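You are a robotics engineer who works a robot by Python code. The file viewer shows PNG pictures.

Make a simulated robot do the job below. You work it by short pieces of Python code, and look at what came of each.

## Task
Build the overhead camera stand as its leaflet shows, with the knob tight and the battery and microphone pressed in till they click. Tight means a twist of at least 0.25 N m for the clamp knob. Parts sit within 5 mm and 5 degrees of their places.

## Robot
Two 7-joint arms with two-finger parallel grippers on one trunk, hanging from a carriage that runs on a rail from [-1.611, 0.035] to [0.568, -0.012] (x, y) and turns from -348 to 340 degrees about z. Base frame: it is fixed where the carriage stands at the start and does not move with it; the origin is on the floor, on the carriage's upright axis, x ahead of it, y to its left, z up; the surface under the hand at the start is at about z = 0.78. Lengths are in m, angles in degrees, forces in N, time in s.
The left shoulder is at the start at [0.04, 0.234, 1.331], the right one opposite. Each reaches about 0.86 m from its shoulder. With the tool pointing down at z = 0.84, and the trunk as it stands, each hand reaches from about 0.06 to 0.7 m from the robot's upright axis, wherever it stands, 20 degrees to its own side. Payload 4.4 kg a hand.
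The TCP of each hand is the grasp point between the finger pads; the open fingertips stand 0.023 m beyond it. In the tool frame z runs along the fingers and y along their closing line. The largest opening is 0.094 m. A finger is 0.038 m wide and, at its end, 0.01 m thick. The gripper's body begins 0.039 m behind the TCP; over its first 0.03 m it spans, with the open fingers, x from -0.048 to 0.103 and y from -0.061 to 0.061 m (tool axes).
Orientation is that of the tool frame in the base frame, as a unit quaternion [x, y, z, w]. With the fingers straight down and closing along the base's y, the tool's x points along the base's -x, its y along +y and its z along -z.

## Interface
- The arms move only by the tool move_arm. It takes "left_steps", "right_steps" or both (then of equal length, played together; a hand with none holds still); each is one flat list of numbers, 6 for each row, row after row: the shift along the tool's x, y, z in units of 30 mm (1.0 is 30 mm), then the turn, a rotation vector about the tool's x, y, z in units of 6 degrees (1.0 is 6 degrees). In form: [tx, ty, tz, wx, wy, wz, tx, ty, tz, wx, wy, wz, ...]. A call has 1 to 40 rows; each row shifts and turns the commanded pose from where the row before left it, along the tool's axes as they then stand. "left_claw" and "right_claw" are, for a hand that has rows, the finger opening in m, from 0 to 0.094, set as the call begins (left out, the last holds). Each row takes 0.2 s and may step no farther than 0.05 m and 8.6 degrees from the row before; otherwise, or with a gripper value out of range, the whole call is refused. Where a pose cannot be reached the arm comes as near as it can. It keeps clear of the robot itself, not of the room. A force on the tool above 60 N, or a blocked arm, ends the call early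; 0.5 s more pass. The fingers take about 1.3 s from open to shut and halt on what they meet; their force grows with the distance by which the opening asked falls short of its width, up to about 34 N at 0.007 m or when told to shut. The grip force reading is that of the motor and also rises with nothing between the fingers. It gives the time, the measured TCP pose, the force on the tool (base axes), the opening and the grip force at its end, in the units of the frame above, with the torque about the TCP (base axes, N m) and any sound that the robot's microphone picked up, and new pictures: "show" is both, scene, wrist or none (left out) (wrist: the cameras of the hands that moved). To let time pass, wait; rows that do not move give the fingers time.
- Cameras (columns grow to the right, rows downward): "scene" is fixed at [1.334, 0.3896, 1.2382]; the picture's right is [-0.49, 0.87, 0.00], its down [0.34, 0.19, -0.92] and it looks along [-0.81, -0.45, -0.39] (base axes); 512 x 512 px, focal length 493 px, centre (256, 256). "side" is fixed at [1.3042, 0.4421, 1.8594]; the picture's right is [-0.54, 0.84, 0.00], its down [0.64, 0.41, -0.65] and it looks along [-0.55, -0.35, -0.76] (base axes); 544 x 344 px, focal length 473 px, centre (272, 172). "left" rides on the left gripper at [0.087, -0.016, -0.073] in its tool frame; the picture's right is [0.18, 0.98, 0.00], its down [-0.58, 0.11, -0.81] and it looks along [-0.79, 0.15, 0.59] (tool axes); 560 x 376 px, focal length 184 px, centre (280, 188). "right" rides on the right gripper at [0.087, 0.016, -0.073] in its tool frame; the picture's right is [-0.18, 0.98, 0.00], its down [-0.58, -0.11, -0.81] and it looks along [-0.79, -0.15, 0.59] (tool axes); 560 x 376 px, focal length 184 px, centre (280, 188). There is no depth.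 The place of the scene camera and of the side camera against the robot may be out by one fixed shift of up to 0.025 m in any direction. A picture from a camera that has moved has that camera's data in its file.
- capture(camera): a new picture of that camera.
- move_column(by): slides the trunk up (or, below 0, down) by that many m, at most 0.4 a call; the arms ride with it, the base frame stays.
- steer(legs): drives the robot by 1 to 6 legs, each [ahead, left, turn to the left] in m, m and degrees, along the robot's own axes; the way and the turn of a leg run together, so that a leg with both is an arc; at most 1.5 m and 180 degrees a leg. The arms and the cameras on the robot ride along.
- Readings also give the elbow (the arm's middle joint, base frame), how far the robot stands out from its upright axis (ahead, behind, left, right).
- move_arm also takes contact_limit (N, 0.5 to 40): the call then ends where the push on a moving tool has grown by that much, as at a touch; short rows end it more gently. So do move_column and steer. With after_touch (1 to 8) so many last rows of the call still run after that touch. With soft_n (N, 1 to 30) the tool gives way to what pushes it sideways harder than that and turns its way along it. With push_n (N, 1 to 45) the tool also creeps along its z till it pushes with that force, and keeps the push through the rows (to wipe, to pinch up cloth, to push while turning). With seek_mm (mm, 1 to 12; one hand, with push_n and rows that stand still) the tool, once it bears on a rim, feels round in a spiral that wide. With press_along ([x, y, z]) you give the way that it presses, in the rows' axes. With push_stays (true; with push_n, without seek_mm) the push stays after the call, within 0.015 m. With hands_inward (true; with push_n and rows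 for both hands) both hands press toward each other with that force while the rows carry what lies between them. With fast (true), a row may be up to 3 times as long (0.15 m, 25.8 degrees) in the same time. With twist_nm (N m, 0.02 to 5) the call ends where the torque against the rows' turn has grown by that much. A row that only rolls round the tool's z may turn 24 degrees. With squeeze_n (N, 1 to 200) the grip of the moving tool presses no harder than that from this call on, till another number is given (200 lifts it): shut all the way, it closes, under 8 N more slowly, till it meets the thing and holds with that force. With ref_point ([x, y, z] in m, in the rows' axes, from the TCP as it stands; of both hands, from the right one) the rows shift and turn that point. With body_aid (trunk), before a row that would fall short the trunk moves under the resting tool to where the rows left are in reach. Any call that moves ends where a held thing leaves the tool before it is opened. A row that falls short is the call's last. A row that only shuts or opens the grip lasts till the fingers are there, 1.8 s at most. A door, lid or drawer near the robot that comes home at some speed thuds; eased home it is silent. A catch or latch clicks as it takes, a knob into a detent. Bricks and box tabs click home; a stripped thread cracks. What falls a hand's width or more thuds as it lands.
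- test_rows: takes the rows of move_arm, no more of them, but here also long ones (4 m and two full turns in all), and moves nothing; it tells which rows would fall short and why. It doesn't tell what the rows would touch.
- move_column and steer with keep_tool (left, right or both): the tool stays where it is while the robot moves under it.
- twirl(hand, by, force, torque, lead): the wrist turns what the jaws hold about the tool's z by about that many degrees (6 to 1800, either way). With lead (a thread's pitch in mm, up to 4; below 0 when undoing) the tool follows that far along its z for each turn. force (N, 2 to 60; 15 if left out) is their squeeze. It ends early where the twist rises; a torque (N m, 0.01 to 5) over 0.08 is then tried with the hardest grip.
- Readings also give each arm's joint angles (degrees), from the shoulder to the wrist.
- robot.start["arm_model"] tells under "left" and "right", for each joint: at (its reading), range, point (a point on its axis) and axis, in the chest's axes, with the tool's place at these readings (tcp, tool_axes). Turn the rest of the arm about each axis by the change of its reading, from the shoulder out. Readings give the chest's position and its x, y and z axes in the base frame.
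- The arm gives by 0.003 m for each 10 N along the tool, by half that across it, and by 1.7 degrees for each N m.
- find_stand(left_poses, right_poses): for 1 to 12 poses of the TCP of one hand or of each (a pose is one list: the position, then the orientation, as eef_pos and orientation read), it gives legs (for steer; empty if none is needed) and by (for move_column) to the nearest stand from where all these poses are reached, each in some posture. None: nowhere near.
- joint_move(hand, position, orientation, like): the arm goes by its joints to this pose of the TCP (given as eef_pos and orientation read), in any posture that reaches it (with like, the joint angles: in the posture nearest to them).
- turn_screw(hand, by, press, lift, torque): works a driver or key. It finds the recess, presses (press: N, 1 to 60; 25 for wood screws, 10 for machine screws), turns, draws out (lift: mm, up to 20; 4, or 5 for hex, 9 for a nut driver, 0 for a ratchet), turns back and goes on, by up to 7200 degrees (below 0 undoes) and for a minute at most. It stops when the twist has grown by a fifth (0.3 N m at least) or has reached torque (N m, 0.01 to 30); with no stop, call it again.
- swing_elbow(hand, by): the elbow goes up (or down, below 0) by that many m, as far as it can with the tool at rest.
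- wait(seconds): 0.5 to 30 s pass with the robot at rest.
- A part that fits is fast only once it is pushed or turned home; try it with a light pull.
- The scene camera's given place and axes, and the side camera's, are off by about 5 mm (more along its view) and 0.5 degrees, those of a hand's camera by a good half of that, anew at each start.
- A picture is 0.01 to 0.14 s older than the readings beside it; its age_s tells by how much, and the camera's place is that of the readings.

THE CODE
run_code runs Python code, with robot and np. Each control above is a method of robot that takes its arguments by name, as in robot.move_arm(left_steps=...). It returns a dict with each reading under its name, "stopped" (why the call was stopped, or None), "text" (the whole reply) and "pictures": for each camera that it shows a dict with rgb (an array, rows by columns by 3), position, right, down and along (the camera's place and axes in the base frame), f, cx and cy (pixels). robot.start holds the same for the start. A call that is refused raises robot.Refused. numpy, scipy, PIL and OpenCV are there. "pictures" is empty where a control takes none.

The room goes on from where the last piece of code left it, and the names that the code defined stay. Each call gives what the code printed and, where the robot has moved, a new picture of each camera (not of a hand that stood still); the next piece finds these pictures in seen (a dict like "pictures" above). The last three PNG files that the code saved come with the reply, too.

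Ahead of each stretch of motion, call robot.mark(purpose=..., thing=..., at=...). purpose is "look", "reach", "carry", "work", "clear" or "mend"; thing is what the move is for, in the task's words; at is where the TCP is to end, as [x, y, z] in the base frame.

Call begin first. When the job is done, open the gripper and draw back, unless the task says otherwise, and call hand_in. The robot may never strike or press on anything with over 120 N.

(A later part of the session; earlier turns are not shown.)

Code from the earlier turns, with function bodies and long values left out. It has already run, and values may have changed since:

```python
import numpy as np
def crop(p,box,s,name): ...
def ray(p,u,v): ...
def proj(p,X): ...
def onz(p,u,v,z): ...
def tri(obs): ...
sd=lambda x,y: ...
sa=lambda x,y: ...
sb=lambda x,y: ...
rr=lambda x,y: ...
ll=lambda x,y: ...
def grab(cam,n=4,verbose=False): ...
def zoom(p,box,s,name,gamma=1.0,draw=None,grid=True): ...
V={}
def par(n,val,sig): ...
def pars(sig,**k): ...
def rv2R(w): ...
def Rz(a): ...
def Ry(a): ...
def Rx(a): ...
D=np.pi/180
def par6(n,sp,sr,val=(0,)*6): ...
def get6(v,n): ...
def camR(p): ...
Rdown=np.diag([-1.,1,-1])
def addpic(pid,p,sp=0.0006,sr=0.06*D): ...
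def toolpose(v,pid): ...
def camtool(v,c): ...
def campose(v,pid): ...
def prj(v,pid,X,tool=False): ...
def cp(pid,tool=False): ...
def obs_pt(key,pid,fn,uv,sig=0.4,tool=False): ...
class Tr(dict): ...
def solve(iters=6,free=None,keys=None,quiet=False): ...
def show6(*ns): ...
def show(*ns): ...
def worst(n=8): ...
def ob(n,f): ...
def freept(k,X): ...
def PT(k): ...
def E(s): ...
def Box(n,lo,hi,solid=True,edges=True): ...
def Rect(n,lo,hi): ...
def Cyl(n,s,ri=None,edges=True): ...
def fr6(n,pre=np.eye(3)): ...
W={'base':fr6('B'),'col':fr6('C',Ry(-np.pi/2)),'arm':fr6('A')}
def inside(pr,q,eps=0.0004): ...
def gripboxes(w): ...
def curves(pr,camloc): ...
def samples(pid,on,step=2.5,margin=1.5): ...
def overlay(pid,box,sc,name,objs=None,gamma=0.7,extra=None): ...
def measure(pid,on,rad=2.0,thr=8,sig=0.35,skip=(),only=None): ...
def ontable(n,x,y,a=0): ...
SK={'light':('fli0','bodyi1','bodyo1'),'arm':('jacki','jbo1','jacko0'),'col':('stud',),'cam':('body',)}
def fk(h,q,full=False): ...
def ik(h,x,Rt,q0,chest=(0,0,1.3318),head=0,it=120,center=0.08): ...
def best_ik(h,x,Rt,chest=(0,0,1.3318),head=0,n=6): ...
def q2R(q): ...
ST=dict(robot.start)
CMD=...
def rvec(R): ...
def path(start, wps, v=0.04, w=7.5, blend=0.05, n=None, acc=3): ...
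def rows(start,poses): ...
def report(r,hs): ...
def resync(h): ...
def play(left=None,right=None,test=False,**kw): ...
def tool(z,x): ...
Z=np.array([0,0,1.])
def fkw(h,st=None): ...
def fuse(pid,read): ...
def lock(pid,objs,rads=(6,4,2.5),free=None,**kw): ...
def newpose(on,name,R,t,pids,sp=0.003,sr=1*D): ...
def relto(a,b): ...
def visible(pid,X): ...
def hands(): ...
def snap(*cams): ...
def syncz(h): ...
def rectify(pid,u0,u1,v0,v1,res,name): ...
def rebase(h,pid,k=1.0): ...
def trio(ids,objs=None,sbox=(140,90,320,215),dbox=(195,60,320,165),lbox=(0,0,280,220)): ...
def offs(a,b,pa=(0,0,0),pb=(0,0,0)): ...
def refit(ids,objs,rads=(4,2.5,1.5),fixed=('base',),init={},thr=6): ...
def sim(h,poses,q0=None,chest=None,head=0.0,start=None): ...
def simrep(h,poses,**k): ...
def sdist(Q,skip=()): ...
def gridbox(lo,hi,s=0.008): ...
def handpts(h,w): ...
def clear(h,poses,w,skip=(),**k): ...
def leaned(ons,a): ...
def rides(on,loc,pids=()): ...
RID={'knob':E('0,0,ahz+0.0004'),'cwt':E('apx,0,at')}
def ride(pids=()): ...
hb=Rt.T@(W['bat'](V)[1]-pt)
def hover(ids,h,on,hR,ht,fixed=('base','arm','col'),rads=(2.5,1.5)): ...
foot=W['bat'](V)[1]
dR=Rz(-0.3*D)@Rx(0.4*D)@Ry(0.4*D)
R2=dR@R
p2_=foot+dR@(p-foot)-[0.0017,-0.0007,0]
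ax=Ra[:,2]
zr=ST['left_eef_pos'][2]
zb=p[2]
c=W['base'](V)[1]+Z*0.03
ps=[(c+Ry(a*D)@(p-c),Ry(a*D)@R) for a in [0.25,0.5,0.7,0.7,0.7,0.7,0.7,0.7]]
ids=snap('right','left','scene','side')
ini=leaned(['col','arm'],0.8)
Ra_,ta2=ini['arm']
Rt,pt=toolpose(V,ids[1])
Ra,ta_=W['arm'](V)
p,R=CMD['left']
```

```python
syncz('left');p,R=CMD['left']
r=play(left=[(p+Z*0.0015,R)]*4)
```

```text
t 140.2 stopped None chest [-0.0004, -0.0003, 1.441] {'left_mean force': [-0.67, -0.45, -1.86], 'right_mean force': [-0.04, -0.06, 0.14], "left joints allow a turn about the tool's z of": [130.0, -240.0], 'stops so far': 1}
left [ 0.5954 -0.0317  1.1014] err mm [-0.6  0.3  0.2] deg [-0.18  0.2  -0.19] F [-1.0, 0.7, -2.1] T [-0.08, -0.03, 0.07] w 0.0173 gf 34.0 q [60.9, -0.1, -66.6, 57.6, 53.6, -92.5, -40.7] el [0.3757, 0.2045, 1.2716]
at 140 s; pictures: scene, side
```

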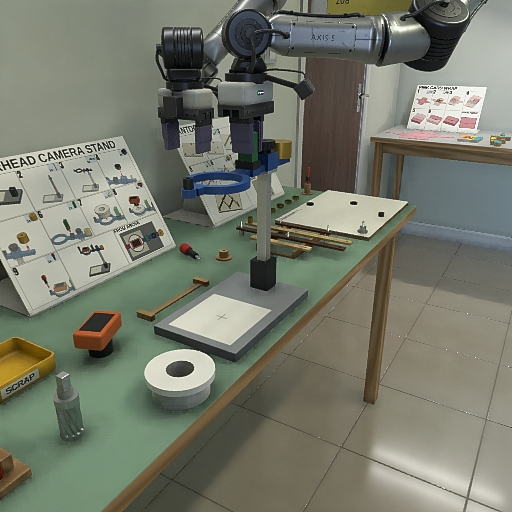

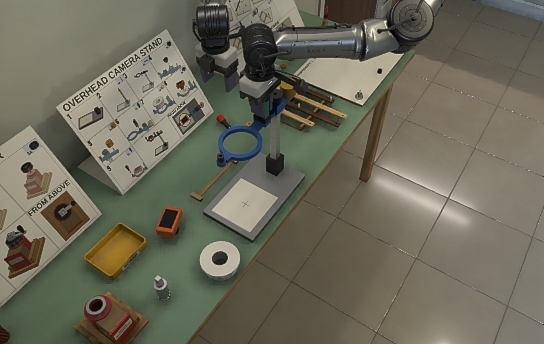

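```python
RID['bat']=E('abx,0,at+0.001');ride()
p,R=CMD['left'];Rl=tool(-Z,[0,1,0]);out=np.array([0.545,0.11,1.105])
ps=path(CMD['left'],[(p+[0.001,0.065,0.006],R),(out,Rl)],blend=0.02,v=0.035)
clear('left',ps,0.036)
robot.mark(purpose='clear',thing='battery',at=out.tolist())
r=play(left=[CMD['left']],left_claw=0.036)
r=play(left=ps)
sh=np.array([0.38,-0.0082,0]);ch=np.array(ST['chest position'])+sh
tl=W['light'](V)[1];gl=tl+[0,0.0365,0.0495];Ra,ta_=W['arm'](V);rc=ta_+Ra@[V['arx'],0,V['at']]
pa=path((CMD['left'][0]+sh,Rl),[(gl+[0,0.012,0.05],Rl),(gl,Rl)])
pb=path((gl,Rl),[(gl+[0,0.01,0.1],Rl),(np.array([0.84,0.075,1.135]),Rl),(rc+[0,0.0365,0.085],Rl),(rc+[0,0.0365,0.023],Rl)])
o=clear('left',pa,0.094,skip=('light',),chest=ch);o=clear('left',pb,0.094,skip=('light',),chest=ch,q0=o[-1][0])
Rm,tm=W['cam'](V);gm=tm+Z*0.058;Rgm=tool(-Z,-Rm[:,0]);Rpm=tool(-Z,-Ra[:,0])
pa=path((CMD['right'][0]+sh,Rdown),[(gm+Z*0.05,Rgm),(gm,Rgm)])
pb=path((gm,Rgm),[(gm+Z*0.08,Rgm),(np.array([0.85,-0.09,1.135]),Rpm),(rc+Z*0.09,Rpm),(rc+Z*0.038,Rpm)])
o=clear('right',pa,0.064,skip=('cam',),chest=ch);o=clear('right',pb,0.045,skip=('cam',),chest=ch,q0=o[-1][0]);print(np.array([a[3][1] for a in o]),np.array([a[0][5] for a in o]))
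for f in np.linspace(0,1,6):
    c_=np.array(ST['chest position'])+sh*f
    for h,w in(('left',0.036),('right',0.064)): clear(h,[(CMD[h][0]+sh*f,CMD[h][1])],w,chest=c_)
```

```text
left end q [ 54.  24. -63.  88.  56. -97. -36.] el [0.3332 0.3579 1.2419] min el y 0.21 min el z 1.242 min margin 18 max err 0.0
    {'fingers': (5, 'bat.t', 1), 'body': (30, 'bat.t', 0), 'camera': (82, 'bat.t', 0), 'wrist': (97, 'bat.t', 0), 'forearm': (111, 'bat.t', 0), 'elbow': (238, 'cwt.w', 0)}
t 141.2 stopped None chest [-0.0002, -0.0003, 1.441] {'left_mean force': [-0.36, -0.05, -1.29], 'right_mean force': [-0.12, 0.16, 0.2], "left joints allow a turn about the tool's z of": [130.0, -240.0], 'stops so far': 1}
left [ 0.5968 -0.0318  1.1021] err mm [0.8 0.2 0.9] deg [-0.18  0.2  -0.19] F [-0.3, 0.5, -0.8] T [0.0, -0.02, 0.03] w 0.0362 gf 0.1 q [61.0, -0.1, -66.6, 57.7, 53.6, -92.6, -40.7] el [0.3742, 0.2051, 1.2704]
t 143.2 stopped None chest [-0.0002, -0.0003, 1.441] {"left joints allow a turn about the tool's z of": [140.0, -230.0], 'stops so far': 1}
left [0.5446 0.1097 1.1069] err mm [-0.4 -0.3  1.9] deg [-0.16  0.32 -0.57] F [-0.4, 0.7, -0.1] T [0.02, -0.02, -0.03] w 0.0362 gf 0.1 q [53.3, 23.2, -62.6, 87.6, 56.2, -98.0, -36.8] el [0.333, 0.3562, 1.2412]
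left end q [ 38.   7. -72.  51.  43. -65. -44.] el [0.6574 0.2438 1.1504] min el y 0.244 min el z 1.15 min margin 18 max err 0.0
    {'fingers': (42, 'base.plate', 10), 'body': (87, 'base.plate', 10), 'camera': (134, 'base.plate', 10), 'wrist': (79, 'arm.jb', 8), 'forearm': (85, 'arm.jb', 10), 'elbow': (182, 'arm.ring', 10)}
left end q [  37.   19.  -74.  119.   43. -107.   -4.] el [0.6479 0.3169 1.1566] min el y 0.249 min el z 1.151 min margin 1 max err 0.0
    {'fingers': (-1, 'arm.ring', 16), 'body': (34, 'bat.t', 16), 'camera': (100, 'arm.ring', 16), 'wrist': (77, 'arm.jb', 1), 'forearm': (85, 'arm.jb', 0), 'elbow': (187, 'arm.ring', 0)}
right end q [ 28.  17. -56.  64.  35. -72.  17.] el [ 0.6085 -0.3289  1.1277] min el y -0.382 min el z 1.128 min margin 12 max err 0.0
    {'fingers': (56, 'base.plate', 9), 'body': (91, 'base.plate', 9), 'camera': (91, 'arm.ring', 5), 'wrist': (86, 'arm.jb', 7), 'forearm': (96, 'arm.ring', 9), 'elbow': (98, 'leaflet', 5)}
right end q [  37.   20.  -72.  123.   44. -110.   87.] el [ 0.644  -0.3456  1.1575] min el y -0.364 min el z 1.128 min margin 0 max err 0.011
    {'fingers': (15, 'arm.ring', 16), 'body': (56, 'bat.t', 16), 'camera': (35, 'bat.t', 16), 'wrist': (85, 'arm.jb', 2), 'forearm': (97, 'arm.ring', 0), 'elbow': (96, 'leaflet', 3)}
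[-0.3323 -0.3418 -0.3543 -0.3626 -0.364  -0.3603 -0.3534 -0.3434 -0.3315 -0.3321 -0.3395 -0.3441 -0.3432 -0.3391 -0.3407 -0.3444 -0.3456] [ -72.6753  -75.7144  -80.5624  -86.2668  -92.0067  -97.7647 -103.4828 -109.1634 -114.5291 -115.     -115.     -115.     -115.     -115.
 -113.2998 -110.8132 -109.9392]
left end q [ 53.  23. -63.  88.  56. -98. -36.] el [0.3324 0.357  1.2397] min el y 0.357 min el z 1.24 min margin 17 max err 0.0
    {'fingers': (104, 'cwt.w', 0), 'body': (92, 'knob.k', 0), 'camera': (208, 'knob.k', 0), 'wrist': (151, 'bat.t', 0), 'forearm': (190, 'knob.k', 0), 'elbow': (356, 'cwt.w', 0)}
right end q [  40.   25.  -42.   88.   44. -103.   38.] el [ 0.2824 -0.3737  1.19  ] min el y -0.374 min el z 1.19 min margin 12 max err 0.0
    {'fingers': (97, 'knob.k', 0), 'body': (101, 'bat.t', 0), 'camera': (122, 'cwt.w', 0), 'wrist': (147, 'bat.t', 0), 'forearm': (161, 'wall', 0), 'elbow': (109, 'leaflet2', 0)}
left end q [ 53.  23. -63.  88.  56. -98. -36.] el [0.4084 0.3553 1.2397] min el y 0.355 min el z 1.24 min margin 17 max err 0.0
    {'fingers': (85, 'arm.ring', 0), 'body': (86, 'bat.t', 0), 'camera': (206, 'bat.t', 0), 'wrist': (146, 'bat.t', 0), 'forearm': (177, 'bat.t', 0), 'elbow': (335, 'cwt.w', 0)}
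right end q [  40.   25.  -42.   88.   44. -103.   38.] el [ 0.3584 -0.3753  1.19  ] min el y -0.375 min el z 1.19 min margin 12 max err 0.0
    {'fingers': (76, 'arm.ring', 0), 'body': (99, 'arm.ring', 0), 'camera': (120, 'knob.k', 0), 'wrist': (145, 'bat.t', 0), 'forearm': (160, 'wall', 0), 'elbow': (112, 'wall', 0)}
left end q [ 53.  23. -63.  88.  56. -98. -36.] el [0.4844 0.3537 1.2397] min el y 0.354 min el z 1.24 min margin 17 max err 0.0
    {'fingers': (78, 'arm.ring', 0), 'body': (104, 'arm.ring', 0), 'camera': (199, 'arm.ring', 0), 'wrist': (163, 'bat.t', 0), 'forearm': (183, 'bat.t', 0), 'elbow': (327, 'cwt.w', 0)}
right end q [  40.   25.  -42.   88.   44. -103.   38.] el [ 0.4344 -0.377   1.19  ] min el y -0.377 min el z 1.19 min margin 12 max err 0.0
    {'fingers': (69, 'arm.ring', 0), 'body': (96, 'arm.ring', 0), 'camera': (117, 'bat.t', 0), 'wrist': (166, 'bat.t', 0), 'forearm': (158, 'wall', 0), 'elbow': (110, 'wall', 0)}
left end q [ 53.  23. -63.  88.  56. -98. -36.] el [0.5604 0.352  1.2397] min el y 0.352 min el z 1.24 min margin 17 max err 0.0
    {'fingers': (87, 'arm.ring', 0), 'body': (114, 'arm.ring', 0), 'camera': (201, 'arm.ring', 0), 'wrist': (189, 'arm.jack', 0), 'forearm': (205, 'arm.ring', 0), 'elbow': (325, 'bat.t', 0)}
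right end q [  40.   25.  -42.   88.   44. -103.   38.] el [ 0.5104 -0.3786  1.19  ] min el y -0.379 min el z 1.19 min margin 12 max err 0.0
    {'fingers': (88, 'arm.ring', 0), 'body': (107, 'arm.ring', 0), 'camera': (120, 'arm.ring', 0), 'wrist': (182, 'arm.ring', 0), 'forearm': (156, 'wall', 0), 'elbow': (108, 'wall', 0)}
left end q [ 53.  23. -63.  88.  56. -98. -36.] el [0.6364 0.3504 1.2397] min el y 0.35 min el z 1.24 min margin 17 max err 0.0
    {'fingers': (128, 'arm.jack', 0), 'body': (135, 'arm.jack', 0), 'camera': (223, 'arm.ring', 0), 'wrist': (201, 'arm.jack', 0), 'forearm': (220, 'arm.jack', 0), 'elbow': (319, 'arm.ring', 0)}
right end q [  40.   25.  -42.   88.   44. -103.   38.] el [ 0.5864 -0.3802  1.19  ] min el y -0.38 min el z 1.19 min margin 12 max err 0.0
    {'fingers': (130, 'arm.jack', 0), 'body': (137, 'arm.jack', 0), 'camera': (128, 'arm.ring', 0), 'wrist': (199, 'arm.jack', 0), 'forearm': (155, 'wall', 0), 'elbow': (107, 'wall', 0)}
left end q [ 53.  23. -63.  88.  56. -98. -36.] el [0.7124 0.3488 1.2397] min el y 0.349 min el z 1.24 min margin 17 max err 0.0
    {'fingers': (171, 'arm.jb', 0), 'body': (171, 'arm.jack', 0), 'camera': (257, 'arm.jack', 0), 'wrist': (233, 'arm.jack', 0), 'forearm': (243, 'arm.jack', 0), 'elbow': (315, 'arm.ring', 0)}
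right end q [  40.   25.  -42.   88.   44. -103.   38.] el [ 0.6624 -0.3819  1.19  ] min el y -0.382 min el z 1.19 min margin 12 max err 0.0
    {'fingers': (181, 'arm.jb', 0), 'body': (183, 'arm.jack', 0), 'camera': (154, 'arm.jack', 0), 'wrist': (234, 'arm.jack', 0), 'forearm': (153, 'wall', 0), 'elbow': (105, 'wall', 0)}
at 143 s; pictures: scene, left, side
```

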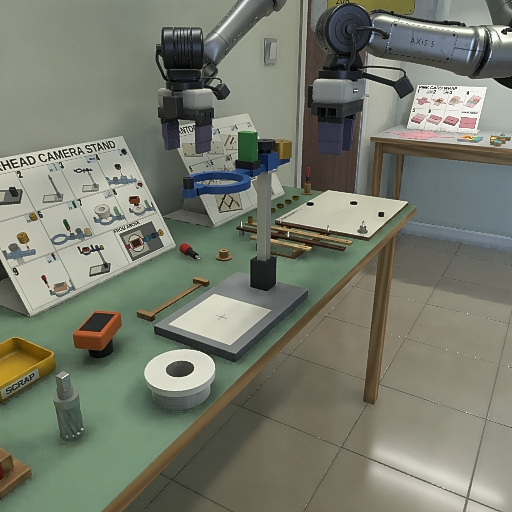

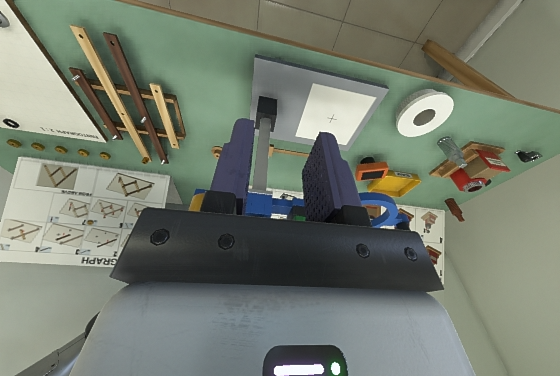

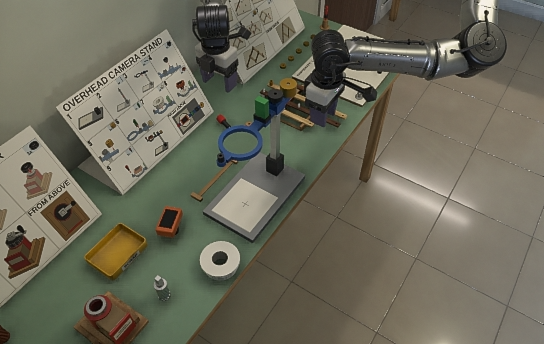

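```python
def drive(a,turn=0,**kw):
    x0=np.array(ST['robot x, y, heading']);hd=x0[2]*D;v=Rz(-hd)@[a,-0.0216*a,0]
    r=robot.steer(legs=[[float(v[0]),float(v[1]),turn]],**kw);x1=np.array(r['robot x, y, heading']);print(x0,x1)
    dR=Rz((x1[2]-x0[2])*D)
    for h in CMD:
        if kw.get('keep_tool') not in (h,'both'): CMD[h]=(dR@(CMD[h][0]-[*x0[:2],0])+[*x1[:2],0],dR@CMD[h][1])
    report(r,CMD);return r
robot.mark(purpose='reach',thing='ring light',at=gl.tolist())
r=drive(0.38)
ids=snap('right','left','scene','side')
overlay(ids[1],(0,0,560,240),2.8,'a.png');overlay(ids[0],(0,0,560,240),2.8,'b.png');
```

```text
[-0.0003 -0.0036  0.1   ] [ 0.3666 -0.0098  0.4   ]
t 145.9 stopped None chest [0.3676, -0.0078, 1.4426] {'stops so far': 1}
left [0.9128 0.1053 1.106 ] err mm [ 1.5 -1.4  1. ] deg [-0.08  0.4  -0.46] F [0.2, 0.3, 0.2] T [0.0, -0.03, 0.0] w 0.0362 gf 0.1 q [53.3, 23.2, -62.6, 87.5, 56.2, -98.0, -36.8] el [0.6991, 0.3522, 1.2432]
right [ 0.92   -0.1986  1.0805] err mm [ 1.7 -1.  -1.3] deg [-0.    0.    0.04] F [0.5, -0.1, 0.1] T [0.05, -0.03, -0.03] w 0.0637 gf 0.0 q [40.1, 25.0, -42.5, 87.7, 43.6, -103.2, 37.7] el [0.6498, -0.3791, 1.1899]
right23 cam-derived tcp - cmd [1.8 0.6 1.1] [-0.04 -0.14  0.  ]
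left23 cam-derived tcp - cmd [ 1.5 -2.   2. ] [-0.19  0.34 -0.49]
at 146 s; pictures: scene, right, left, side, a.png, b.png
```

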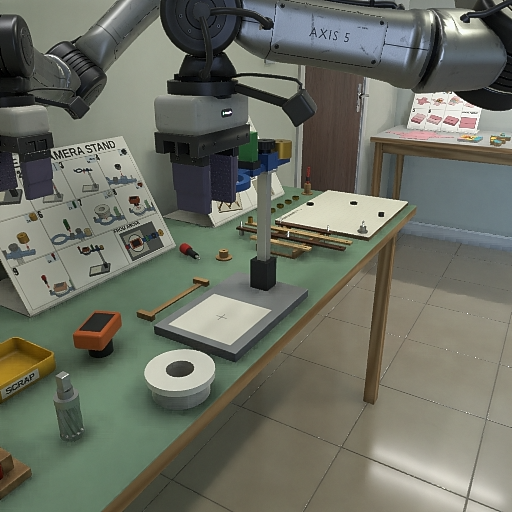

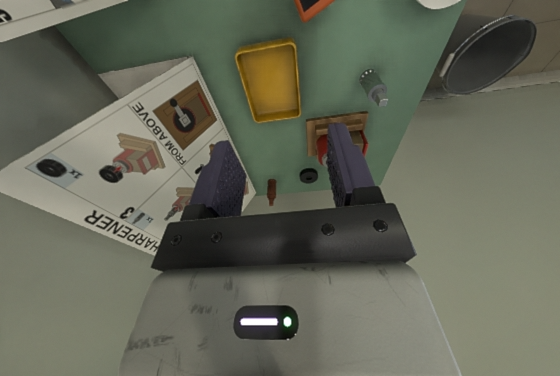

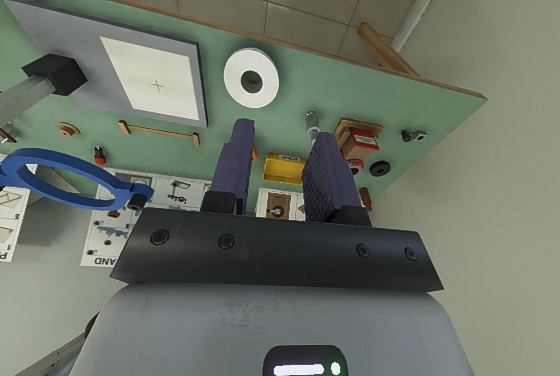

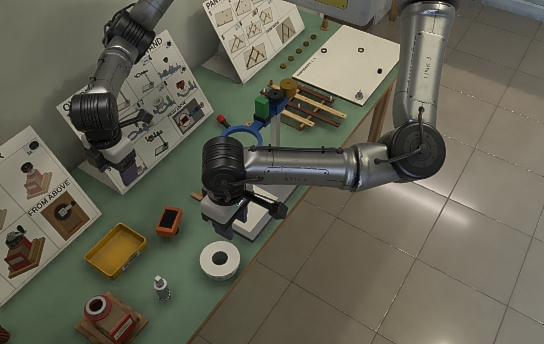

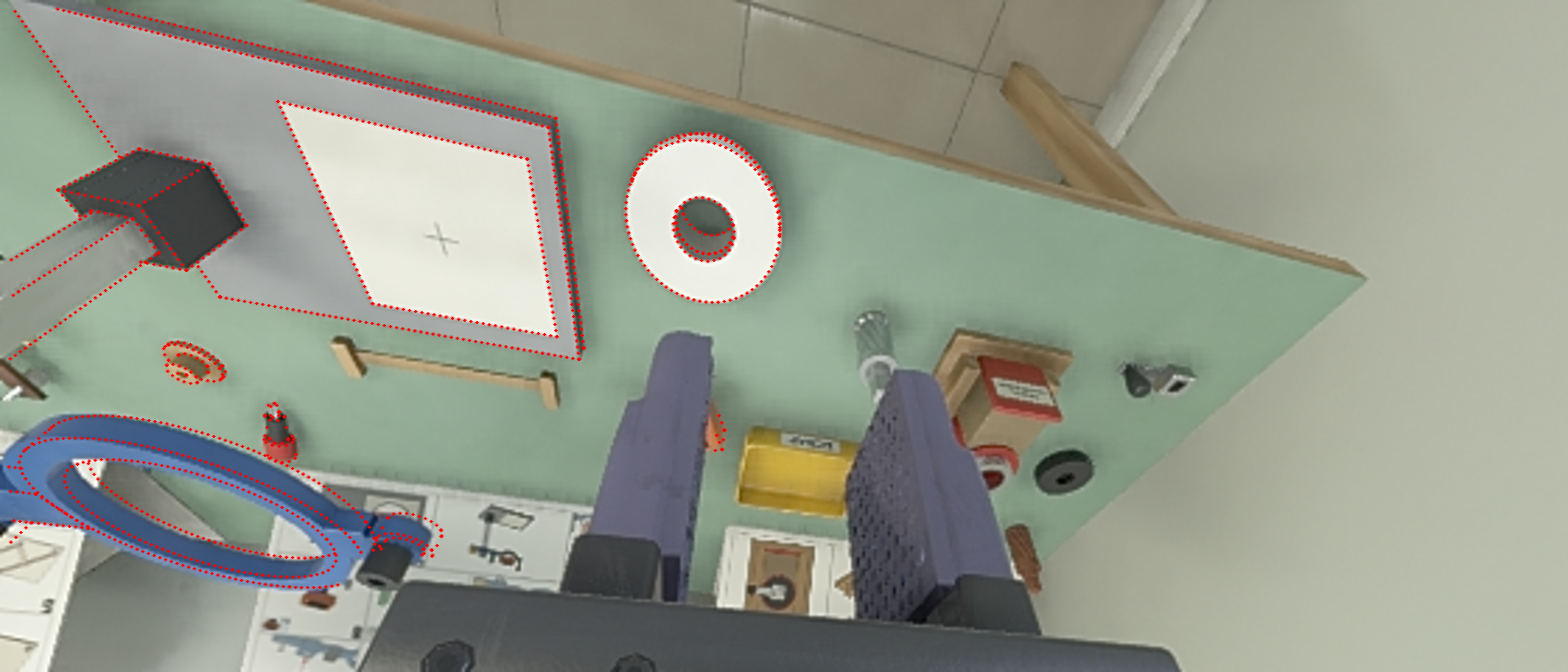

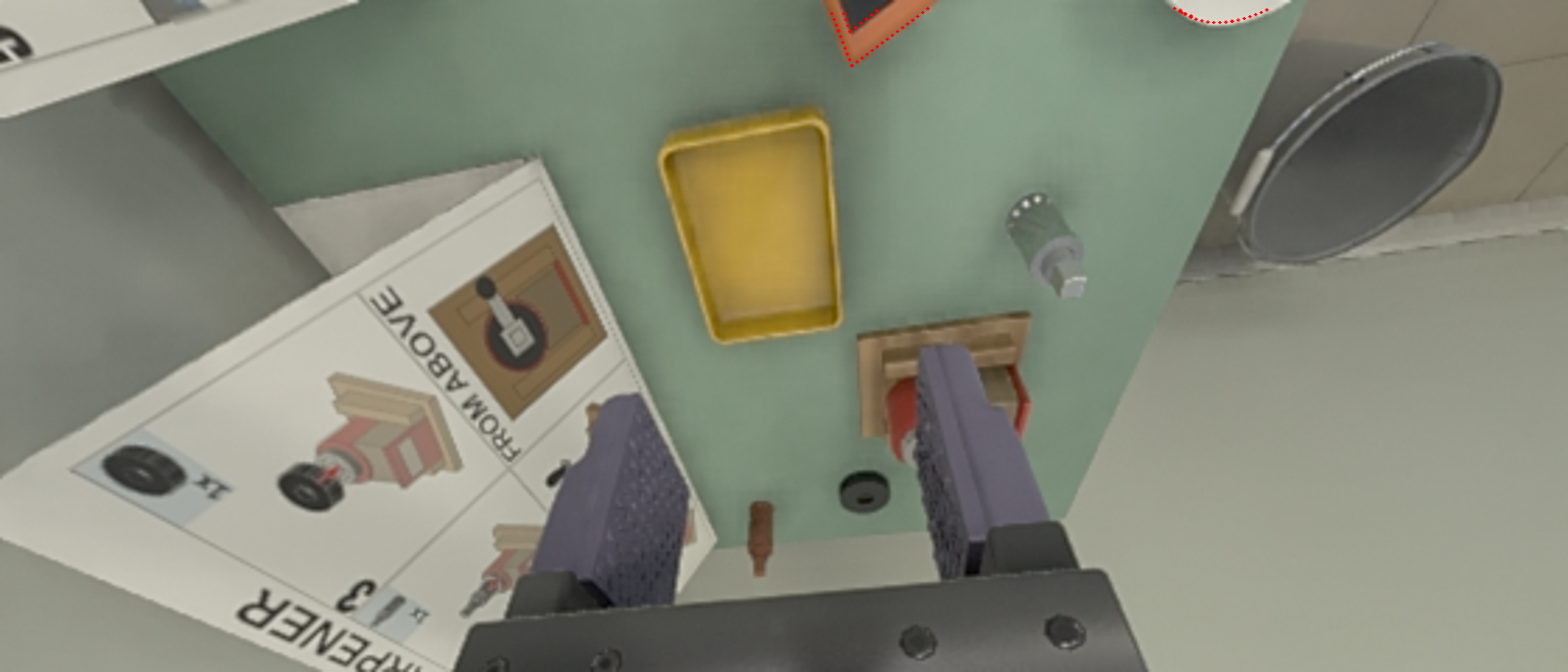

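```python
lock(ids[1],['base','light'],(3,2,1.5))
refit(ids[1:3],['col','arm'],init=leaned(['col','arm'],-1.1),rads=(6,4,2,1.5));ride(ids);offs('arm','base')
measure(ids[1],'light',1.5,skip=SK['light']);solve(3)
def rebaseR(h,pid):
    Rt,pt=toolpose(V,pid);CMD[h]=(pt,Rt)
rebaseR('left',ids[1]);rebase('right',ids[0])
tl=W['light'](V)[1];pre=tl+[0,0.049,0.0495];print(tl);show('lro','lri','lrb','lz0','lz1','ari','aro','at')
ps=path(CMD['left'],[(pre+[0,0.012,0.05],Rl),(pre,Rl)],blend=0.03)
o=clear('left',ps,0.094)
r=play(left=ps,left_claw=0.094)
ids=snap('left','scene','side');lock(ids[0],['light','base'],(6,3,1.5));Rt,pt=toolpose(V,ids[0]);print('light in tool',Rt.T@(tl-pt),pt-CMD['left'][0])
overlay(ids[0],(0,0,560,240),2.8,'a.png');overlay(ids[1],(125,290,265,420),8,'b.png');
```

```text
arm - base mm [ -0.49   0.1  241.12] tilt a [ 0.05 -0.23] tilt b [ 0. -0.] yaws [-1.44 -1.19]
rms 0.69 n 37889 its 3
[0.8717 0.0179 0.7803]
{'lro': ((50.0), (0.1)), 'lri': ((19.9), (0.1)), 'lrb': ((42.1), (0.1)), 'lz0': ((27.5), (0.1)), 'lz1': ((37.7), (0.1)), 'ari': ((42.2), (0.0)), 'aro': ((52.9), (0.0)), 'at': ((11.2), (0.0))}
left end q [ 39.   7. -71.  47.  44. -64. -47.] el [0.6498 0.2425 1.1557] min el y 0.243 min el z 1.156 min margin 18 max err 0.0
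    {'fingers': (6, 'light.fl', 10), 'body': (51, 'light.fl', 10), 'camera': (101, 'light.fl', 10), 'wrist': (89, 'arm.jb', 8), 'forearm': (93, 'arm.ring', 10), 'elbow': (181, 'arm.ring', 10)}
t 148.6 stopped None chest [0.3681, -0.0079, 1.4426] {"left joints allow a turn about the tool's z of": [130.0, -240.0], 'stops so far': 1}
left [0.8731 0.0686 0.8287] err mm [ 1.4  1.7 -1.1] deg [ 0.16  0.16 -0.16] F [-0.6, 0.0, 0.0] T [-0.02, 0.01, 0.02] w 0.094 gf 0.1 q [38.5, 6.3, -70.1, 46.6, 43.2, -64.1, -48.4] el [0.6524, 0.2391, 1.1558]
left24 cam-derived tcp - cmd [1.3 1.5 0.1] [ 0.09  0.14 -0.18]
light in tool [-0.0507 -0.      0.0489] [ 0.0003  0.0015 -0.0004]
at 149 s; pictures: scene, left, side, a.png, b.png
```

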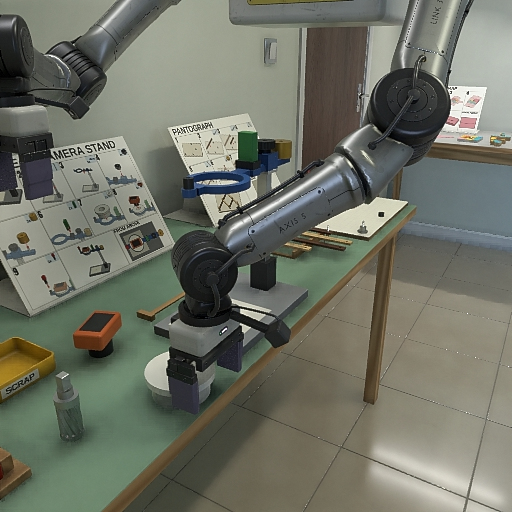

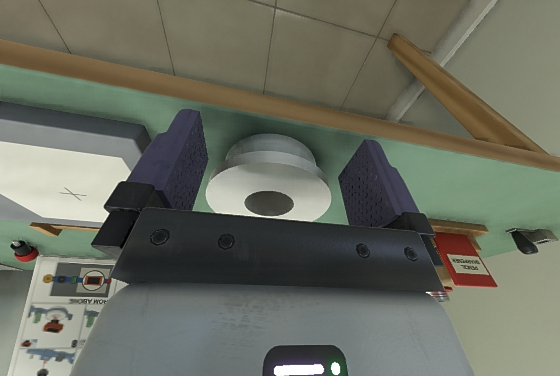

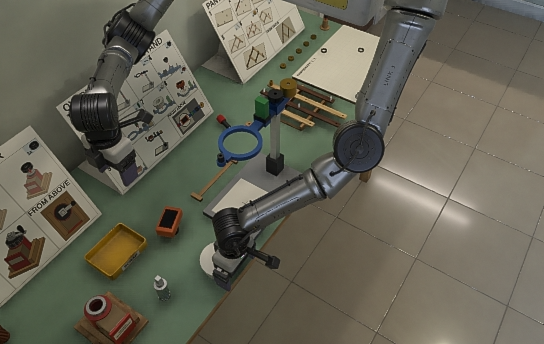

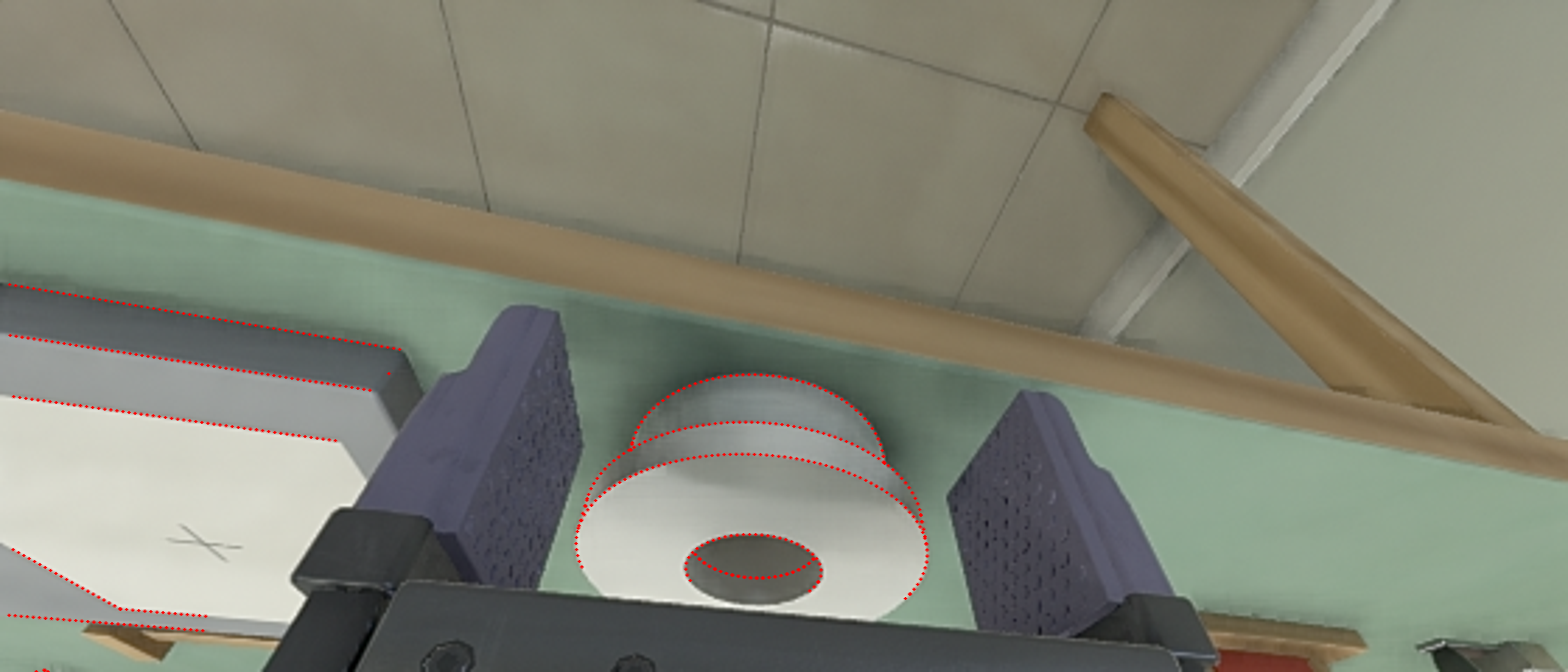

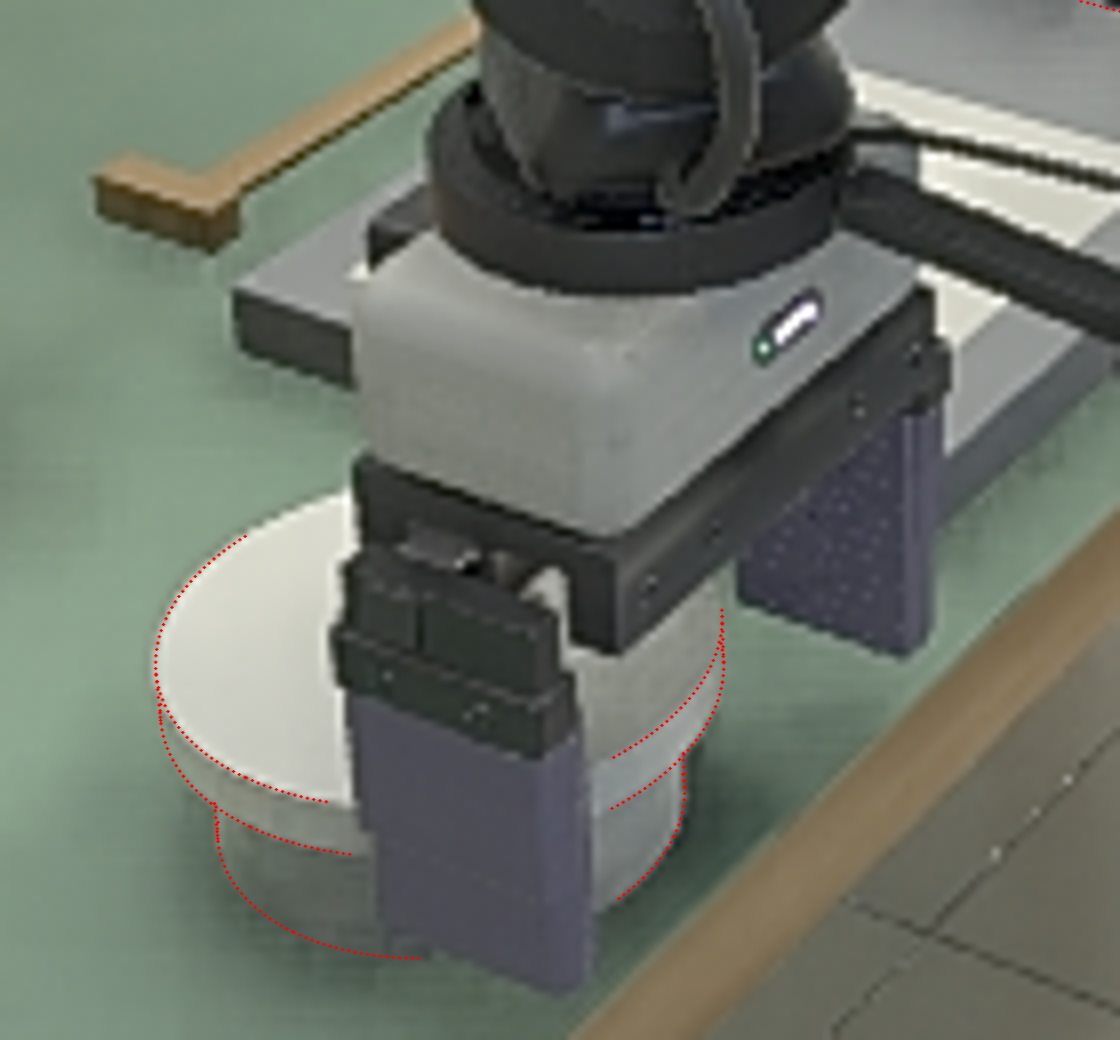

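```python
rebaseR('left',ids[0]);gl=tl+[0,0.0362,0.0495]
r=play(left=path(CMD['left'],[(gl,Rl)],v=0.008))
r=play(left=[CMD['left']]*5,left_claw=0.084)
ids=snap('left','scene','side');lock(ids[0],['base'],(4,2,1.5));refit(ids,['light'],rads=(6,3,1.5))
Rt,pt=toolpose(V,ids[0]);Rlg,tlg=W['light'](V);print('light in tool',Rt.T@(tlg-pt),Rt.T@Rlg[:,2],'moved',tlg-tl,pt-CMD['left'][0])
overlay(ids[0],(140,90,440,240),5,'a.png');
```

```text
t 149.7 stopped None chest [0.368, -0.0079, 1.4426] {"left joints allow a turn about the tool's z of": [130.0, -240.0], 'stops so far': 1}
left [0.8732 0.0535 0.8306] err mm [ 1.5 -0.6  0.8] deg [-0.24 -0.08  0.32] F [0.4, -0.2, 1.1] T [0.0, 0.0, 0.01] w 0.094 gf 0.0 q [38.6, 4.8, -70.0, 45.8, 42.6, -64.0, -47.3] el [0.6484, 0.2284, 1.156]
t 151.8 stopped None chest [0.3681, -0.0079, 1.4426] {'left_mean force': [0.11, -0.12, 0.22], 'right_mean force': [0.0, 0.05, 0.26], "left joints allow a turn about the tool's z of": [130.0, -240.0], 'stops so far': 1}
left [0.8734 0.0539 0.8307] err mm [ 1.7 -0.2  0.9] deg [-0.16  0.    0.32] F [1.0, 0.6, -0.5] T [-0.05, 0.0, 0.0] w 0.0891 gf 20.1 q [38.6, 4.8, -69.9, 45.7, 42.7, -64.1, -47.4] el [0.6484, 0.2284, 1.156]
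left25 cam-derived tcp - cmd [2.1 0.  0.6] [-0.31 -0.02  0.28]
light in tool [-0.0382  0.0003  0.0508] [-0.0059 -0.0004 -1.    ] moved [ 0.0008 -0.0025 -0.    ] [ 0.0003 -0.0002  0.0011]
at 152 s; pictures: scene, left, side, a.png
```

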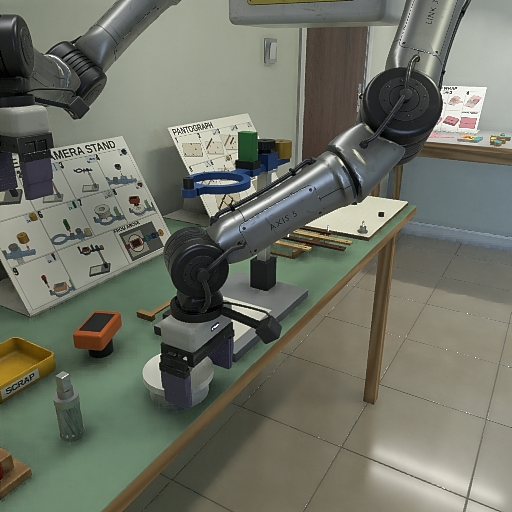

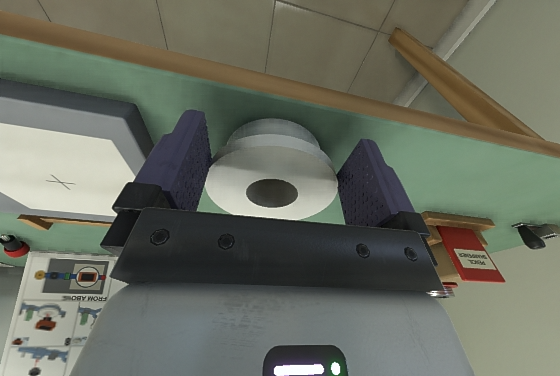

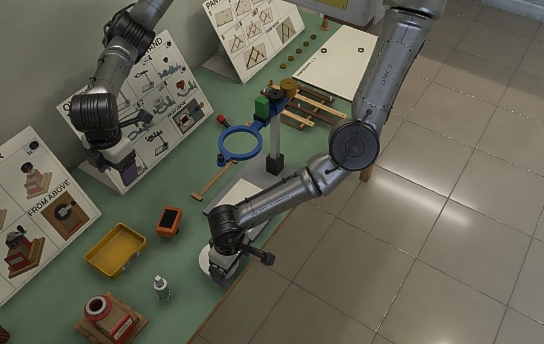

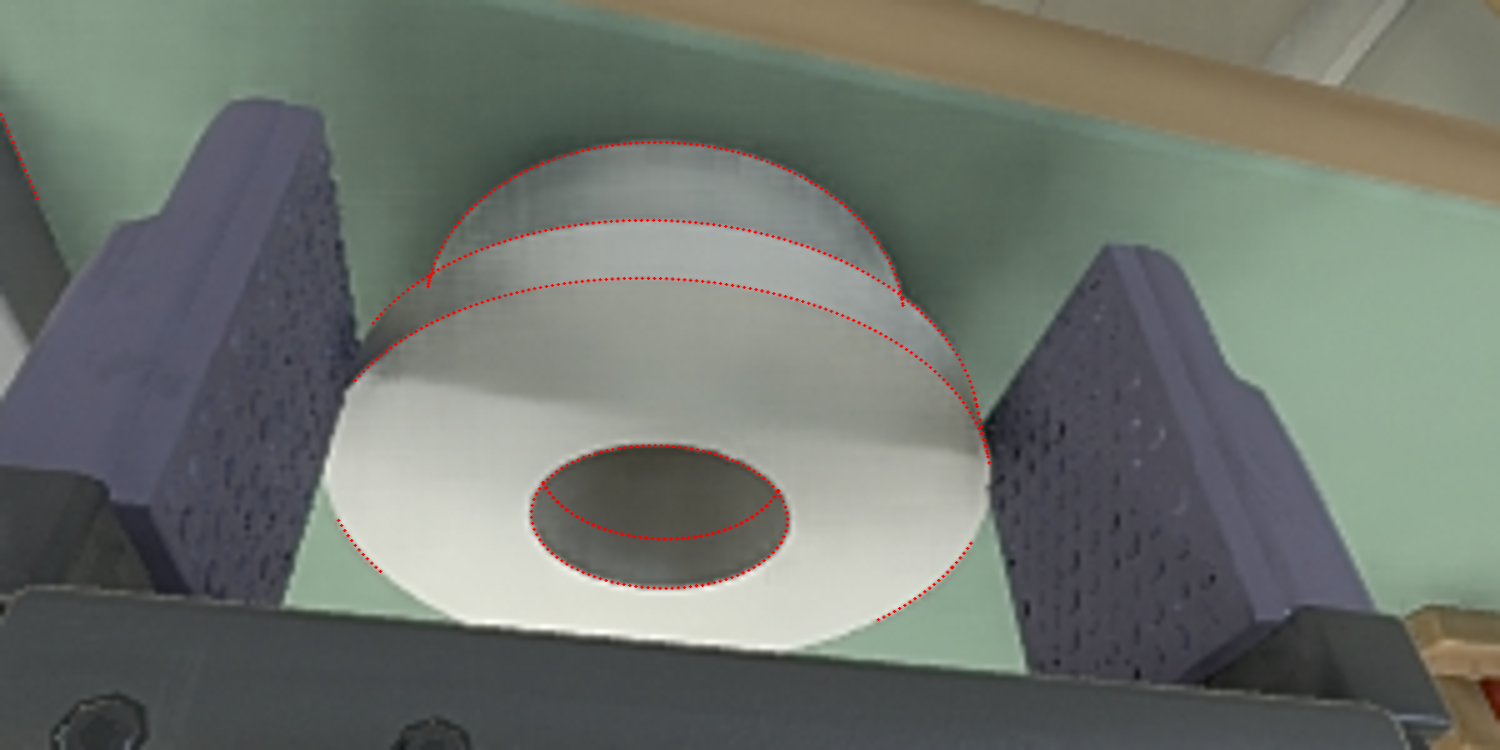

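```python
Ra,ta_=W['arm'](V);rc=ta_+Ra@[V['arx'],0,V['at']]
robot.mark(purpose='carry',thing='ring light',at=(rc+[0,0.038,0.023]).tolist())
p,R=CMD['left']
r=play(left=[(p+Z*s,R) for s in (0.002,0.005,0.005,0.005,0.005,0.005,0.005)])
ids=snap('left','scene','side');lock(ids[0],['base'],(4,2,1.5));refit(ids,['light'],init={'light':(Rlg,tlg+Z*0.004)},rads=(6,3,1.5))
Rt,pt=toolpose(V,ids[0]);Rlg,tlg=W['light'](V);print('light in tool',Rt.T@(tlg-pt),Rt.T@Rlg[:,2],'moved',tlg-tl,pt-CMD['left'][0])
overlay(ids[0],(140,90,440,240),5,'a.png');
```

```text
t 153.3 stopped None chest [0.368, -0.0079, 1.4426] {'left_mean force': [-0.12, -0.07, -0.81], 'right_mean force': [0.0, 0.11, 0.05], "left joints allow a turn about the tool's z of": [130.0, -240.0], 'stops so far': 1}
left [0.8722 0.0544 0.8347] err mm [ 0.5  0.3 -0.1] deg [-0.16  0.    0.32] F [-0.3, 0.4, -0.7] T [-0.01, 0.01, -0.02] w 0.0888 gf 19.2 q [38.6, 5.4, -69.9, 47.3, 42.6, -65.0, -46.7] el [0.6498, 0.2332, 1.1583]
left26 cam-derived tcp - cmd [ 1.3 -1.3  0.2] [-0.11  0.07  0.43]
light in tool [-0.0369  0.0004  0.0523] [-0.0714 -0.003  -0.9974] moved [ 0.0005 -0.001   0.0024] [-0.0001 -0.0002  0.0001]
at 153 s; pictures: scene, left, side, a.png
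```

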